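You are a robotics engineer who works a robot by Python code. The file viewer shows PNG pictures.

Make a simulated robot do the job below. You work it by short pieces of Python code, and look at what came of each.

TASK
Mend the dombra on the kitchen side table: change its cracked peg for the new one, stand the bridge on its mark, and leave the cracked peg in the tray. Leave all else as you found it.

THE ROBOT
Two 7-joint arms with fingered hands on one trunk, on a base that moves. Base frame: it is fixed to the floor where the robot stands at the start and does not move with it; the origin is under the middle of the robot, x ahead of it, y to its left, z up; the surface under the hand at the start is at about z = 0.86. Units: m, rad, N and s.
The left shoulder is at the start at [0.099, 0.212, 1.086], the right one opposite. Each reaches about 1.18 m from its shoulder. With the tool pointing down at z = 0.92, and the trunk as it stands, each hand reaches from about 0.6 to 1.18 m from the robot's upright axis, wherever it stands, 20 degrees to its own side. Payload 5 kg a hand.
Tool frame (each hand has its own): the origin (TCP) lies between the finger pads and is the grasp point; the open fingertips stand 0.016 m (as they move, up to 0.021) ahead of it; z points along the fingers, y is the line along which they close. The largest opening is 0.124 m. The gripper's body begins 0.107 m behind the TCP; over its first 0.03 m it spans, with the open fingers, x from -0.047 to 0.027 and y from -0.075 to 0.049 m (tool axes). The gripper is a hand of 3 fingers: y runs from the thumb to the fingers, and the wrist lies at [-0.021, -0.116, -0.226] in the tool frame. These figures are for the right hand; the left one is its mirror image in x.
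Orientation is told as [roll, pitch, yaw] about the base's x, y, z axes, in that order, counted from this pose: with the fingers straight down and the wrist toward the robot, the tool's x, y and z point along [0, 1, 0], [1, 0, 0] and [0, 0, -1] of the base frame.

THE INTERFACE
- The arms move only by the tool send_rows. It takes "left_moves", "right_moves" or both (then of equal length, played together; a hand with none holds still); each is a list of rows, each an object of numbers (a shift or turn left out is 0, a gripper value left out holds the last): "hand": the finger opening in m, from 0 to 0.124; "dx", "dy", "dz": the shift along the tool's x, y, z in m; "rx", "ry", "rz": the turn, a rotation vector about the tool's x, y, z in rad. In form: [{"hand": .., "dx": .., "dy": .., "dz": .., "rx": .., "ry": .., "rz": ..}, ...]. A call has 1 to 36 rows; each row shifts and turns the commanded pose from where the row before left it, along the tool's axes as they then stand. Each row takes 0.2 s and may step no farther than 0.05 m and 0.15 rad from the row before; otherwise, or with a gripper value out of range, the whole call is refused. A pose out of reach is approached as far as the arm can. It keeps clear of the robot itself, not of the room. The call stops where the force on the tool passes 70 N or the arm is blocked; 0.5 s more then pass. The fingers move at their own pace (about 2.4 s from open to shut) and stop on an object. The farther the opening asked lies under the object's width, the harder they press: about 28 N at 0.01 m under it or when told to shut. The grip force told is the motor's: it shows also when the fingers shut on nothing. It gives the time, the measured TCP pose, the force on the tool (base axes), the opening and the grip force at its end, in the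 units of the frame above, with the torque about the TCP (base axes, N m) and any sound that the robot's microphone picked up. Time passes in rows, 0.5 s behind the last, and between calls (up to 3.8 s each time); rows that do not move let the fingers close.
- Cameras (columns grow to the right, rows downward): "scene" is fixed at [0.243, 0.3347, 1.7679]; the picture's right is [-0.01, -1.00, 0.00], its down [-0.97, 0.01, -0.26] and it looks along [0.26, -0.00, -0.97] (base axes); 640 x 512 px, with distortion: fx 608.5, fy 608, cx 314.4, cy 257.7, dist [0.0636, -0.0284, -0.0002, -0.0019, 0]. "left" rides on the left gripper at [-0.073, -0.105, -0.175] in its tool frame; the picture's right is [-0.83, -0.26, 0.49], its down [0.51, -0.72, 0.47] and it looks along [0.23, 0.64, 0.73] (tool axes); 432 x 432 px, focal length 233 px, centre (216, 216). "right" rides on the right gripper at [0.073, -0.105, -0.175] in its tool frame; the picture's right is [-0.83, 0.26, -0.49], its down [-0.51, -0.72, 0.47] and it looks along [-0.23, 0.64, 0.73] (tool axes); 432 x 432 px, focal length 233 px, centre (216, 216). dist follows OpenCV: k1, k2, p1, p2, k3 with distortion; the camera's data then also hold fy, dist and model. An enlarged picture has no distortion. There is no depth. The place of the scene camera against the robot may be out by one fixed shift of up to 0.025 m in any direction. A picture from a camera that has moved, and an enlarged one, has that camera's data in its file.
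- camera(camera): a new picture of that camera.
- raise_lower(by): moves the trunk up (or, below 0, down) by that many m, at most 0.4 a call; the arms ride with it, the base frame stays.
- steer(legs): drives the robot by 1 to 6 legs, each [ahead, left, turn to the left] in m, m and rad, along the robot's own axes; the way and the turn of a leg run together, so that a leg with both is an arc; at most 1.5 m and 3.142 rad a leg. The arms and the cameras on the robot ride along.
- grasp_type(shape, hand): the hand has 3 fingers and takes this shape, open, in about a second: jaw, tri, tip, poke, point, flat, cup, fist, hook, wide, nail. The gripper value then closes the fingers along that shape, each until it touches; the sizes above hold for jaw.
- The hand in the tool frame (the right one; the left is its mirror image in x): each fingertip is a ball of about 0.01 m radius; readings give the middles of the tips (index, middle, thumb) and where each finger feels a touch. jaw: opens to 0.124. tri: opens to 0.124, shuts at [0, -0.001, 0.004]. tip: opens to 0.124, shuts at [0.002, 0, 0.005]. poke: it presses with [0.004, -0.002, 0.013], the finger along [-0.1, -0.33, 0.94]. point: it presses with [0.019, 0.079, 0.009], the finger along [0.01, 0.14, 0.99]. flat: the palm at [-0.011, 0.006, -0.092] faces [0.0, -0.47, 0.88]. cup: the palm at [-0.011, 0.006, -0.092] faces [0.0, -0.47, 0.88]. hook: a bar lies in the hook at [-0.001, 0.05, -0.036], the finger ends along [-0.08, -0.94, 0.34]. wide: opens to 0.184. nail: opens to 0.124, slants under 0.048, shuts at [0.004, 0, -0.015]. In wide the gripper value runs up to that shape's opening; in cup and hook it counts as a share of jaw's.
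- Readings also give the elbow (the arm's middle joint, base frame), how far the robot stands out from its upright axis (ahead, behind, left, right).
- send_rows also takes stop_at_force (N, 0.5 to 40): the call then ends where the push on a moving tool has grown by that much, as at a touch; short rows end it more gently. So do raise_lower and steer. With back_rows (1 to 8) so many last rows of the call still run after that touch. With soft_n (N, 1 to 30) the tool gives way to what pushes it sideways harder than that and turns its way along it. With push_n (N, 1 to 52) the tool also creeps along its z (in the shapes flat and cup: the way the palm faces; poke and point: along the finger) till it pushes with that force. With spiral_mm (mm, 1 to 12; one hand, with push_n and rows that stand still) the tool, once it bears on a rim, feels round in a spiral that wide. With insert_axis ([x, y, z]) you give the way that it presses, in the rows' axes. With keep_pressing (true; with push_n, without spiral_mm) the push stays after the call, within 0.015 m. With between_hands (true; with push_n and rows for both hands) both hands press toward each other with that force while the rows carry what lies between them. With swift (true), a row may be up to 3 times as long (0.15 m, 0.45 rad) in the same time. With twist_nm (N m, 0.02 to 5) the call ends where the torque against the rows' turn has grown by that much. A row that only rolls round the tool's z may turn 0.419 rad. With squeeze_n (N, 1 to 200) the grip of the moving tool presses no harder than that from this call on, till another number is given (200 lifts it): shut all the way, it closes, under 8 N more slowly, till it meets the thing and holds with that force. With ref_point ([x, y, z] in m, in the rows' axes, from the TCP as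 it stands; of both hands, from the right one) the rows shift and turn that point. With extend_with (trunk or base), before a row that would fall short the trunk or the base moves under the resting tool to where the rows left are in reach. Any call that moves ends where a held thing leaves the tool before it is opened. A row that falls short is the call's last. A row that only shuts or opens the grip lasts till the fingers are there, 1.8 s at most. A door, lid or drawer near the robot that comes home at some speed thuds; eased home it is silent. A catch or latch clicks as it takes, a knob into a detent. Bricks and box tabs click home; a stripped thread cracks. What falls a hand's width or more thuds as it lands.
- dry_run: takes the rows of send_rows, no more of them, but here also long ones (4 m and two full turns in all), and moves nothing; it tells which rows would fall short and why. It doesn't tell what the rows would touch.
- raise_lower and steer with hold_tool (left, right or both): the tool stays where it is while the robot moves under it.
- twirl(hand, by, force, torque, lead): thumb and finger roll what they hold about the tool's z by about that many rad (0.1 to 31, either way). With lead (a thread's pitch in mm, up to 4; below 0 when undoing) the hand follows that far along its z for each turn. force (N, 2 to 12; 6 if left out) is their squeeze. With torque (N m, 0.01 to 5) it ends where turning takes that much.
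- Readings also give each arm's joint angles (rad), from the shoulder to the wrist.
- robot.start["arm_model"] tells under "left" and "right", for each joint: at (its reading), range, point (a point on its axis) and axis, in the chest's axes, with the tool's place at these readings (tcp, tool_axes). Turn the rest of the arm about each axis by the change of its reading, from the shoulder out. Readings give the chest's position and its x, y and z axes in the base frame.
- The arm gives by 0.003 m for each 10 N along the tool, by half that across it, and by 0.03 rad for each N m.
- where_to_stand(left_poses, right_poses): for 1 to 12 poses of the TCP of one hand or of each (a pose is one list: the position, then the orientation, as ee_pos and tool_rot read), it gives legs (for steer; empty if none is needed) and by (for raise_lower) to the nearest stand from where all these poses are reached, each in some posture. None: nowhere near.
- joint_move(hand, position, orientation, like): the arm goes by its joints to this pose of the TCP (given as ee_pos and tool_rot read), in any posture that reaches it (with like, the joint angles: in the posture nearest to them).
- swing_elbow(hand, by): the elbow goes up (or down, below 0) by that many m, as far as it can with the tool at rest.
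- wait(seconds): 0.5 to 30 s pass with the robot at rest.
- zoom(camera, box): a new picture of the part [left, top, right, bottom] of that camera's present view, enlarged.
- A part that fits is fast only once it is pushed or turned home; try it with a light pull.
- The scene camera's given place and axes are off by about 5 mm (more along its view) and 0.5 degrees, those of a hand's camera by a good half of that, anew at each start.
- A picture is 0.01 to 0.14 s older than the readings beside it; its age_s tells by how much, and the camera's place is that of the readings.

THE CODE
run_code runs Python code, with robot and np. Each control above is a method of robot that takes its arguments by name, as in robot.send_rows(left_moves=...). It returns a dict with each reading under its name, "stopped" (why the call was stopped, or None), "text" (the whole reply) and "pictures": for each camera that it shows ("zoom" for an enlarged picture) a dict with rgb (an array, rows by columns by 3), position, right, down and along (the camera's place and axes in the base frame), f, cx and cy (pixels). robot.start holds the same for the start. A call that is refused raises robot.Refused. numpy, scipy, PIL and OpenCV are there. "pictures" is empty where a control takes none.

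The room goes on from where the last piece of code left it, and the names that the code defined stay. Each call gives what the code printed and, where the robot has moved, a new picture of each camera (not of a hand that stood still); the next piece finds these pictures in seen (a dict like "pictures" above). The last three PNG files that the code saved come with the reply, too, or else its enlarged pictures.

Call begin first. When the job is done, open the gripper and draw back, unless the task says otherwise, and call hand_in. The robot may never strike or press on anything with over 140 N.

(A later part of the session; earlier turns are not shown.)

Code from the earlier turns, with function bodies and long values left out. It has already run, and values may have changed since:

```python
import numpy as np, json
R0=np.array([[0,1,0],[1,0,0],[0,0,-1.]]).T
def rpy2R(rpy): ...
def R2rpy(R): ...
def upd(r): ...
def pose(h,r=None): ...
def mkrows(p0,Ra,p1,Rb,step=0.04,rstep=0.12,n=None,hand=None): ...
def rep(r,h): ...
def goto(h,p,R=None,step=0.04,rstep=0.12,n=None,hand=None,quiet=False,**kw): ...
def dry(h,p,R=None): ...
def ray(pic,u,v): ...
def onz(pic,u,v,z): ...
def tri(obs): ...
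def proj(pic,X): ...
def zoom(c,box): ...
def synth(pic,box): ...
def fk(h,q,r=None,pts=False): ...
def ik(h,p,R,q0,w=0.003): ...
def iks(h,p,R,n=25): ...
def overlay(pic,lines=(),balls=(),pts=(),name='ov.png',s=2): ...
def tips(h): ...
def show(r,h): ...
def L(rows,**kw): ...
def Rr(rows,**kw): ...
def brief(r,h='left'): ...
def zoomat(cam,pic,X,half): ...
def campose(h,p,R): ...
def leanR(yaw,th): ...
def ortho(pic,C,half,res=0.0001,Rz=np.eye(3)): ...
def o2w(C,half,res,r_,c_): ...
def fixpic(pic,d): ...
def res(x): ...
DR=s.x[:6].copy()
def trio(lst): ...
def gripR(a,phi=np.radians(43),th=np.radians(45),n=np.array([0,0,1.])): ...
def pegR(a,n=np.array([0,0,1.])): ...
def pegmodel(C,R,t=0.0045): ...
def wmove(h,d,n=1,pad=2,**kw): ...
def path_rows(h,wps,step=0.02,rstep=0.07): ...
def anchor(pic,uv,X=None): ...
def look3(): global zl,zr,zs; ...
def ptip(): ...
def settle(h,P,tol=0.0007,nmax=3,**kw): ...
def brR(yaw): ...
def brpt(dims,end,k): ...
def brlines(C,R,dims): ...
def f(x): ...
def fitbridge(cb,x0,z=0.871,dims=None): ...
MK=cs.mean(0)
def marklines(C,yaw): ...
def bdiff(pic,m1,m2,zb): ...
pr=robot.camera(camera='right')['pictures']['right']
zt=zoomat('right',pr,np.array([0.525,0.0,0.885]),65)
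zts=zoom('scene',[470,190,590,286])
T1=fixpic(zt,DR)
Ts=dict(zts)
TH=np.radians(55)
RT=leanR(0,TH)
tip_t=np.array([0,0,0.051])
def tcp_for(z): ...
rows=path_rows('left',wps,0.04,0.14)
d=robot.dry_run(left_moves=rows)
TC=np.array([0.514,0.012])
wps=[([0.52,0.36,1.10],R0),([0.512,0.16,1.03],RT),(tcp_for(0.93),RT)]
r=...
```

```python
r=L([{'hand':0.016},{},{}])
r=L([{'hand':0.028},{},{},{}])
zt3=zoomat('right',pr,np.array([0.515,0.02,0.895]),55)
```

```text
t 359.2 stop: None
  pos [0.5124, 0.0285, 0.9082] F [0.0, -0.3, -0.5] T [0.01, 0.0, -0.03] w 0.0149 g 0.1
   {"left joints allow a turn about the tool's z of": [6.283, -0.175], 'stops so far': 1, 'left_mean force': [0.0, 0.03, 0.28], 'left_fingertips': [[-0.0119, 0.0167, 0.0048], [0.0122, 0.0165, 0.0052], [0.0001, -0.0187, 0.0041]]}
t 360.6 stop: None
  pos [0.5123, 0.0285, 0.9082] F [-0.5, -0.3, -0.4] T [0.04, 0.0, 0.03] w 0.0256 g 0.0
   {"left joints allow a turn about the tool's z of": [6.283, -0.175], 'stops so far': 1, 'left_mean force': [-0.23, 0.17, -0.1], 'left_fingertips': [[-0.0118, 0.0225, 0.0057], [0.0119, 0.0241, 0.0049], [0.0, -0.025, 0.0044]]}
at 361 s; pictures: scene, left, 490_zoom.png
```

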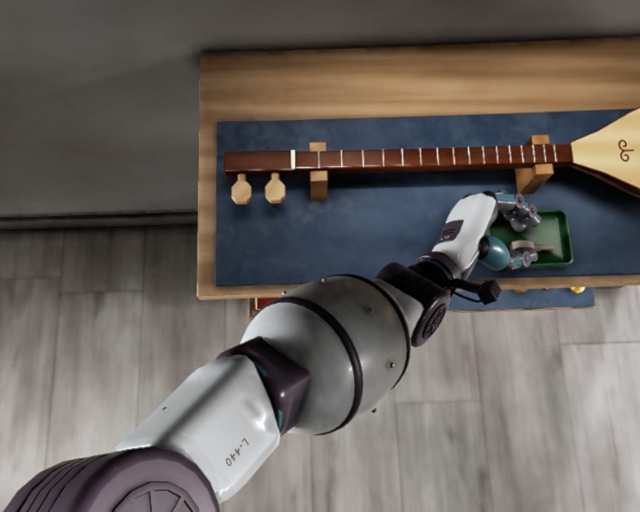

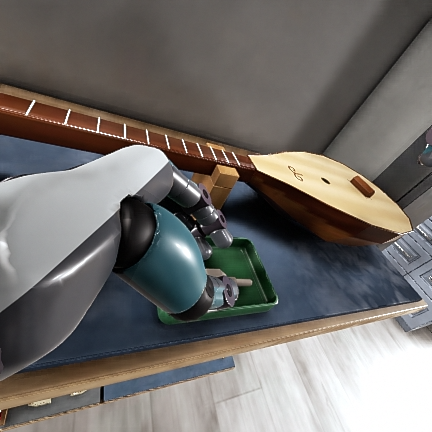

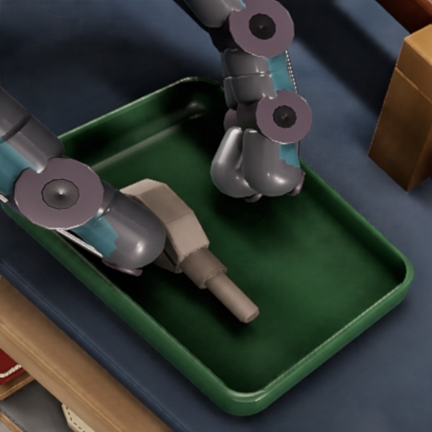

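```python
r=wmove('left',[0,0.004,0.025],n=6,pad=0,stop_at_force=3)
r=wmove('left',[-0.01,0.05,0.07],n=5,pad=0)
r=goto('left',[0.45,0.30,1.10],R0,step=0.03,rstep=0.1,quiet=True)
r=upd(robot.wait(seconds=2));show(r,'left')
zt4=zoomat('right',pr,np.array([0.515,0.02,0.885]),55)
zts=zoom('scene',[470,190,590,286])
```

```text
362.2 None [0.5118 0.0322 0.9328] F [0.3, 0.1, 0.1] T [0.0, 0.02, 0.02] w 0.0261 g 0.0 {}
363.7 None [0.503  0.0837 1.0028] F [0.2, -0.3, -0.1] T [-0.01, 0.0, -0.01] w 0.0261 g 0.1 {}
t 368.1 stop: None
  pos [0.4509, 0.2999, 1.0999] F [0.2, -0.3, 0.0] T [-0.02, -0.05, 0.0] w 0.0261 g 0.0
   {'stops so far': 1, 'left_mean force': [0.01, 0.24, -0.08], 'left_fingertips': [[-0.012, 0.0242, 0.0048], [0.0119, 0.0241, 0.0049], [0.0, -0.025, 0.0044]]}
at 368 s; pictures: scene, left, 496_zoom.png, 497_zoom.png
```

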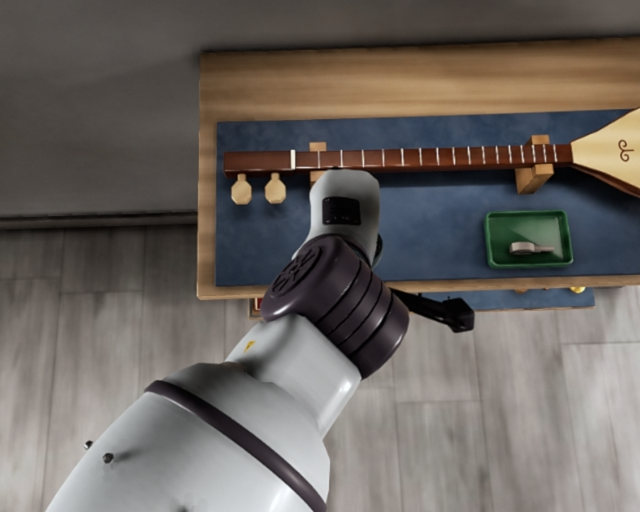

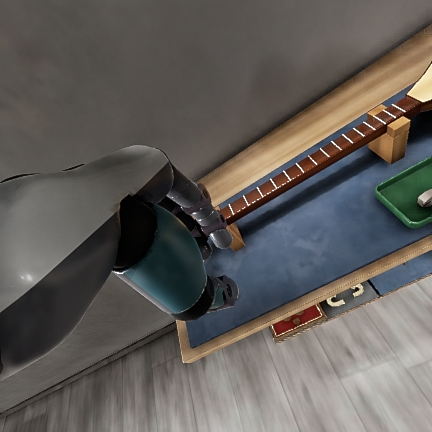

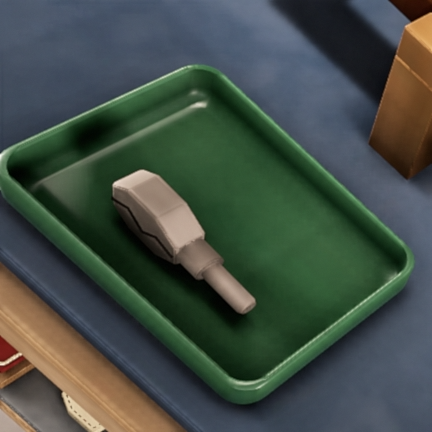

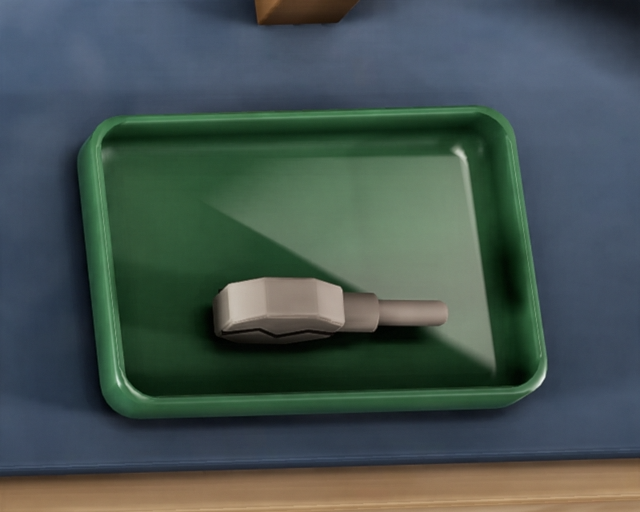

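```python
T4=fixpic(zt4,DR);Ts=dict(zts);Ts['position']=zts['position']+np.array([0.0134,0.0038,0.0058])
Xh,e=tri([(T4,160,200),(Ts,292,298)]);print(Xh,e,onz(T4,160,200,0.903))
r=upd(robot.grasp_type(shape='poke',hand='left'));show(r,'left')
Xh=onz(T4,160,200,0.903)
tipc=np.array(r['left_fingertips'][0]);print(tipc)
Pn=np.array([Xh[0]-0.019,Xh[1],0.906])-R0@tipc;print(Pn)
dry('left',Pn+[0,0,0.03],R0)
```

```text
[0.4998 0.0261 0.906 ] [0.001, 0.001] [0.4998 0.0274 0.903 ]
t 369.7 stop: None
  pos [0.4507, 0.3, 1.1] F [-1.0, 0.3, -0.7] T [-0.01, -0.03, -0.03] w 0.0001 g 0.1
   {'stops so far': 1, 'left_fingertips': [[-0.0031, 0.008, 0.0065], [0.0129, -0.004, -0.0549], [-0.0141, 0.0009, -0.0458]]}
[-0.0031  0.008   0.0065]
[0.4728 0.0305 0.9125]
every row is in reach
left fingertips at the last pose, as now bent (base frame): [[0.481, 0.027, 0.934], [0.469, 0.043, 0.995], [0.474, 0.016, 0.986]]
at 370 s; pictures: scene, left
```

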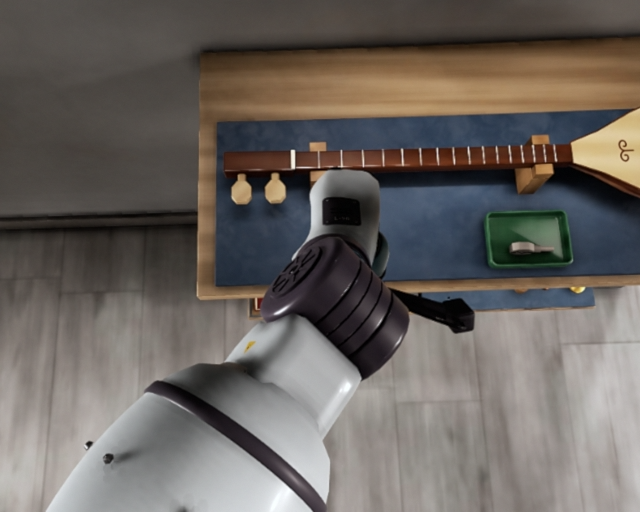

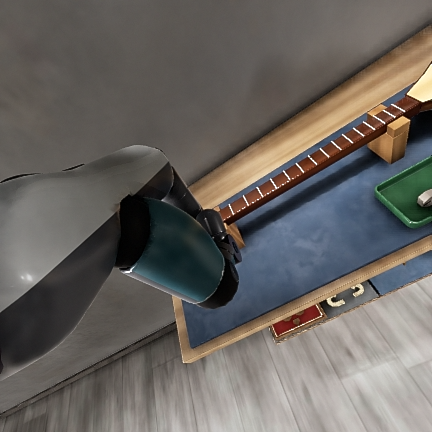

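```python
r=goto('right',[0.50,-0.25,1.08],[0,0,0.6],step=0.03,quiet=True)
r=goto('left',Pn+[0,0.03,0.07],R0,step=0.03,quiet=True)
r=goto('left',Pn+[0,0,0.02],R0,step=0.012,quiet=True,stop_at_force=3)
r=goto('left',Pn+[0,0,0.001],R0,step=0.004,quiet=True,stop_at_force=2);show(r,'left')
pr=robot.camera(camera='right')['pictures']['right']
z1=zoomat('right',pr,np.array([0.505,0.02,0.895]),40)
if not r['stopped']:
    r=wmove('left',[0.02,0,0],n=10,pad=2,stop_at_force=2)
z2=zoomat('right',pr,np.array([0.505,0.02,0.895]),40)
```

```text
t 377.4 stop: None
  pos [0.4722, 0.0332, 0.9132] F [0.2, -0.3, 0.5] T [-0.02, 0.0, -0.02] w 0.0001 g 0.1
   {"left joints allow a turn about the tool's z of": [2.269, -0.349], 'stops so far': 1, 'left_fingertips': [[-0.0046, 0.0008, 0.0037], [0.0133, -0.0035, -0.056], [-0.009, -0.0049, -0.0502]]}
380.0 None [0.4933 0.033  0.9127] F [-0.05, 0.3, 0.24] T [-0.01, 0.02, 0.0] w 0.0001 g 0.2 {}
at 380 s; pictures: scene, right, left, 507_zoom.png, 509_zoom.png
```

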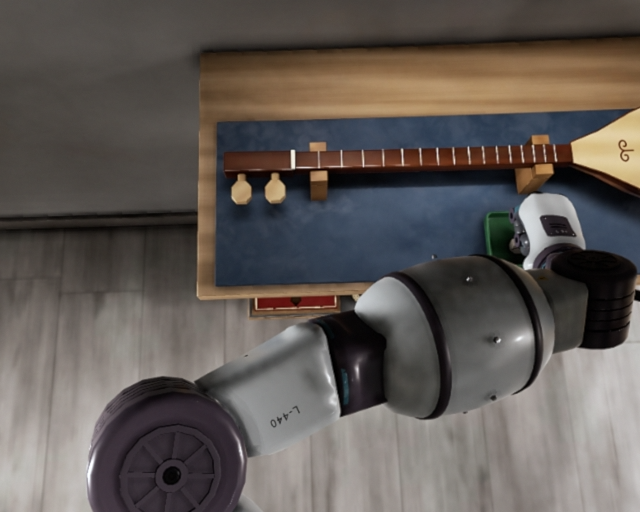

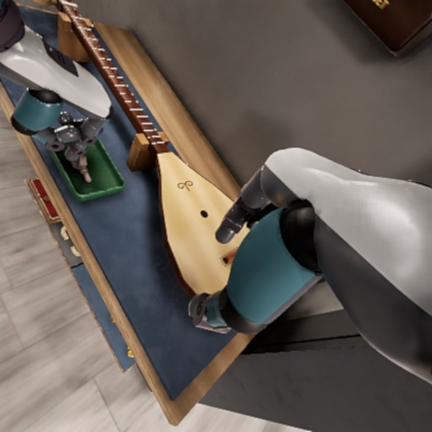

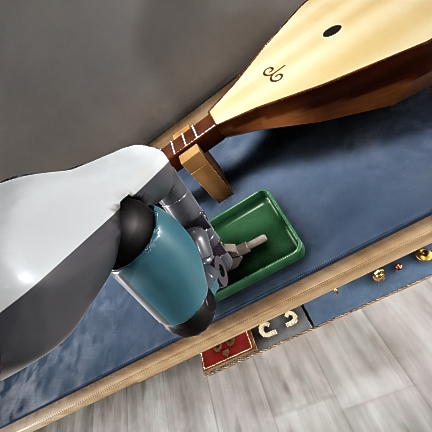

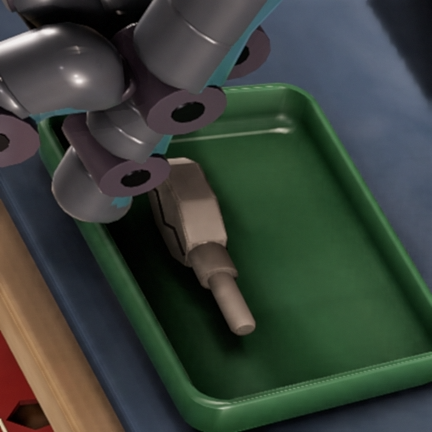

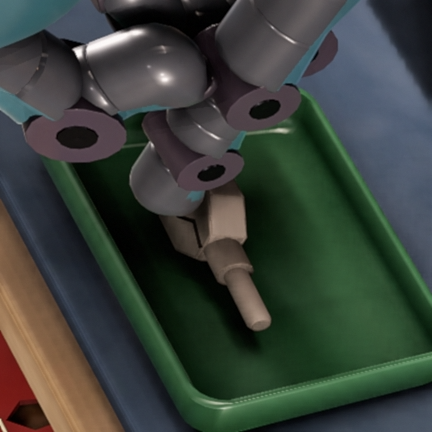

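```python
r=wmove('left',[0.012,0,-0.001],n=6,pad=3,stop_at_force=2)
z2=zoomat('right',pr,np.array([0.505,0.02,0.895]),40)
r=wmove('left',[0,0,0.03],n=3,pad=0)
r=wmove('left',[-0.02,0.06,0.07],n=4,pad=0)
z3=zoomat('right',pr,np.array([0.505,0.02,0.895]),40)
```

```text
382.0 None [0.5038 0.0311 0.9109] F [-0.1, -0.14, -0.2] T [0.02, 0.0, 0.02] w 0.0001 g 0.0 {}
383.0 None [0.5051 0.0309 0.9426] F [-0.3, -0.4, 0.1] T [-0.01, 0.02, 0.01] w 0.0001 g 0.0 {}
384.4 None [0.4848 0.0899 1.0095] F [0.1, -0.4, 0.4] T [0.02, 0.03, -0.02] w 0.0001 g 0.1 {}
at 384 s; pictures: scene, left, 512_zoom.png, 515_zoom.png
```

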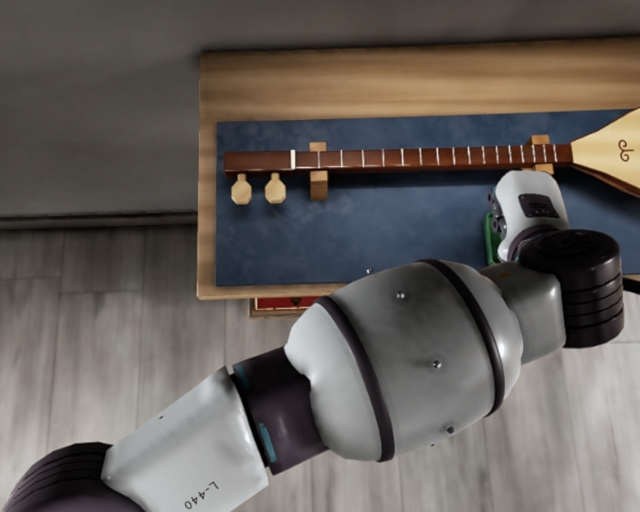

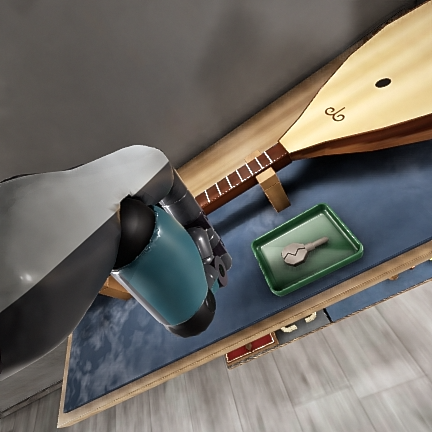

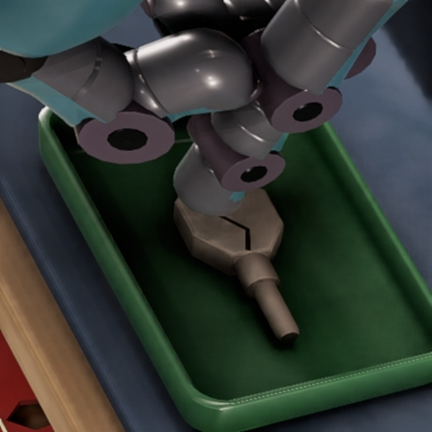

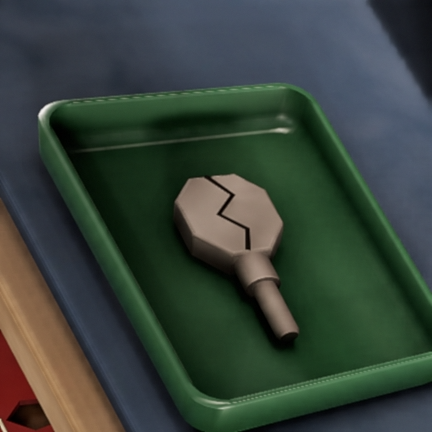

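```python
r=goto('left',[0.40,0.58,1.12],R0,step=0.035,quiet=True)
r=upd(robot.grasp_type(shape='jaw',hand='left'))
r=goto('right',[0.46,-0.31,1.12],[0,0,0.0],step=0.03,quiet=True)
r=upd(robot.grasp_type(shape='jaw',hand='right'))
r=upd(robot.wait(seconds=4));print(r['left_width'],r['right_width'],r['left_ee_pos'],r['right_ee_pos'],r['stopped'])
pr=robot.camera(camera='right')['pictures']['right']
zf1=zoomat('right',pr,MK,30)
zf2=zoom('scene',[215,135,319,219])
zf3=zoom('scene',[470,190,590,286])
```

```text
0.1166 0.1193 [0.401, 0.5823, 1.1251] [0.4593, -0.3119, 1.1191] None
at 398 s; pictures: scene, right, left, 523_zoom.png, 524_zoom.png, 525_zoom.png
```

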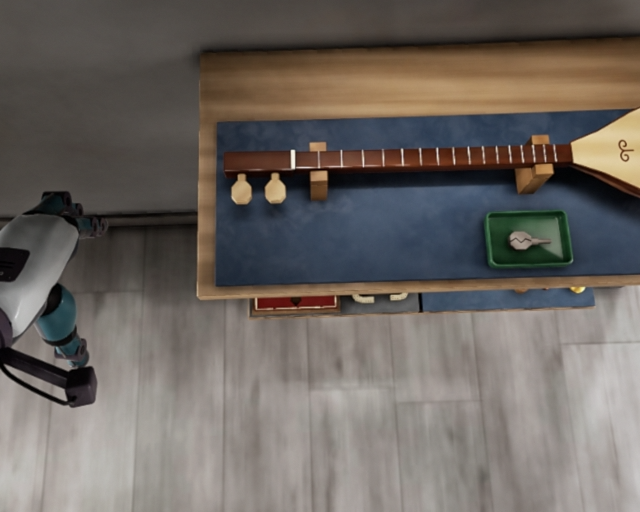

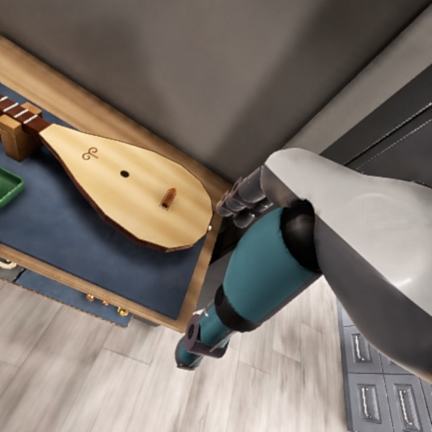

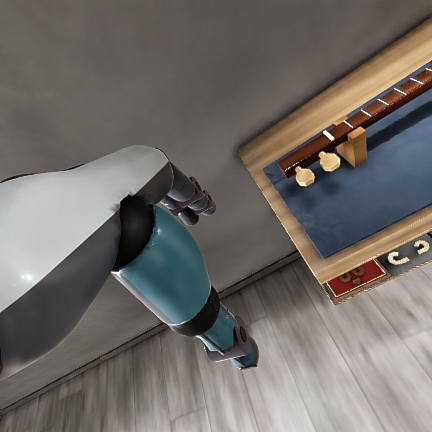

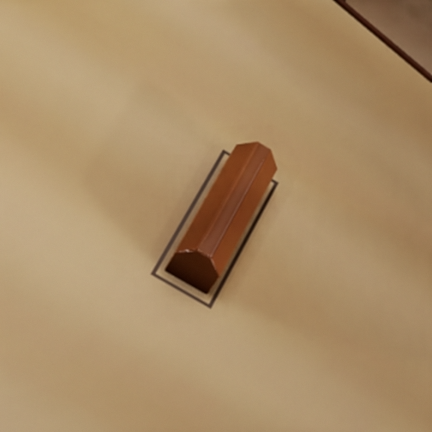

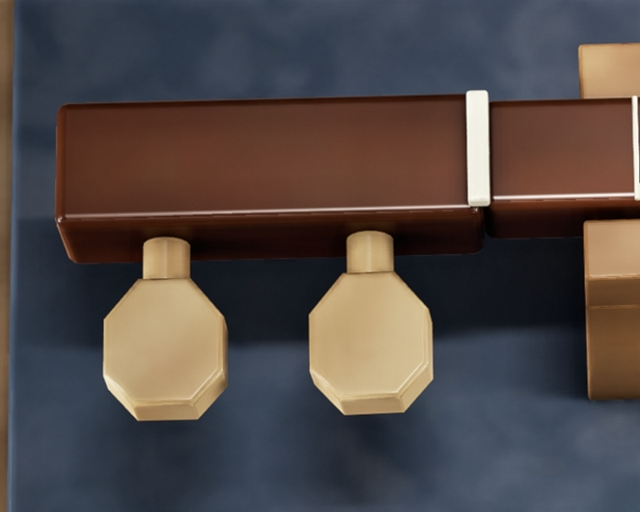

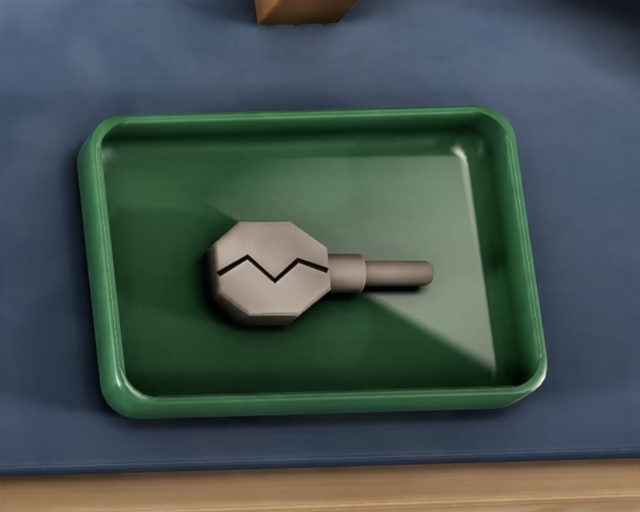

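Request:
hand_in()

```text
Handed in.
```

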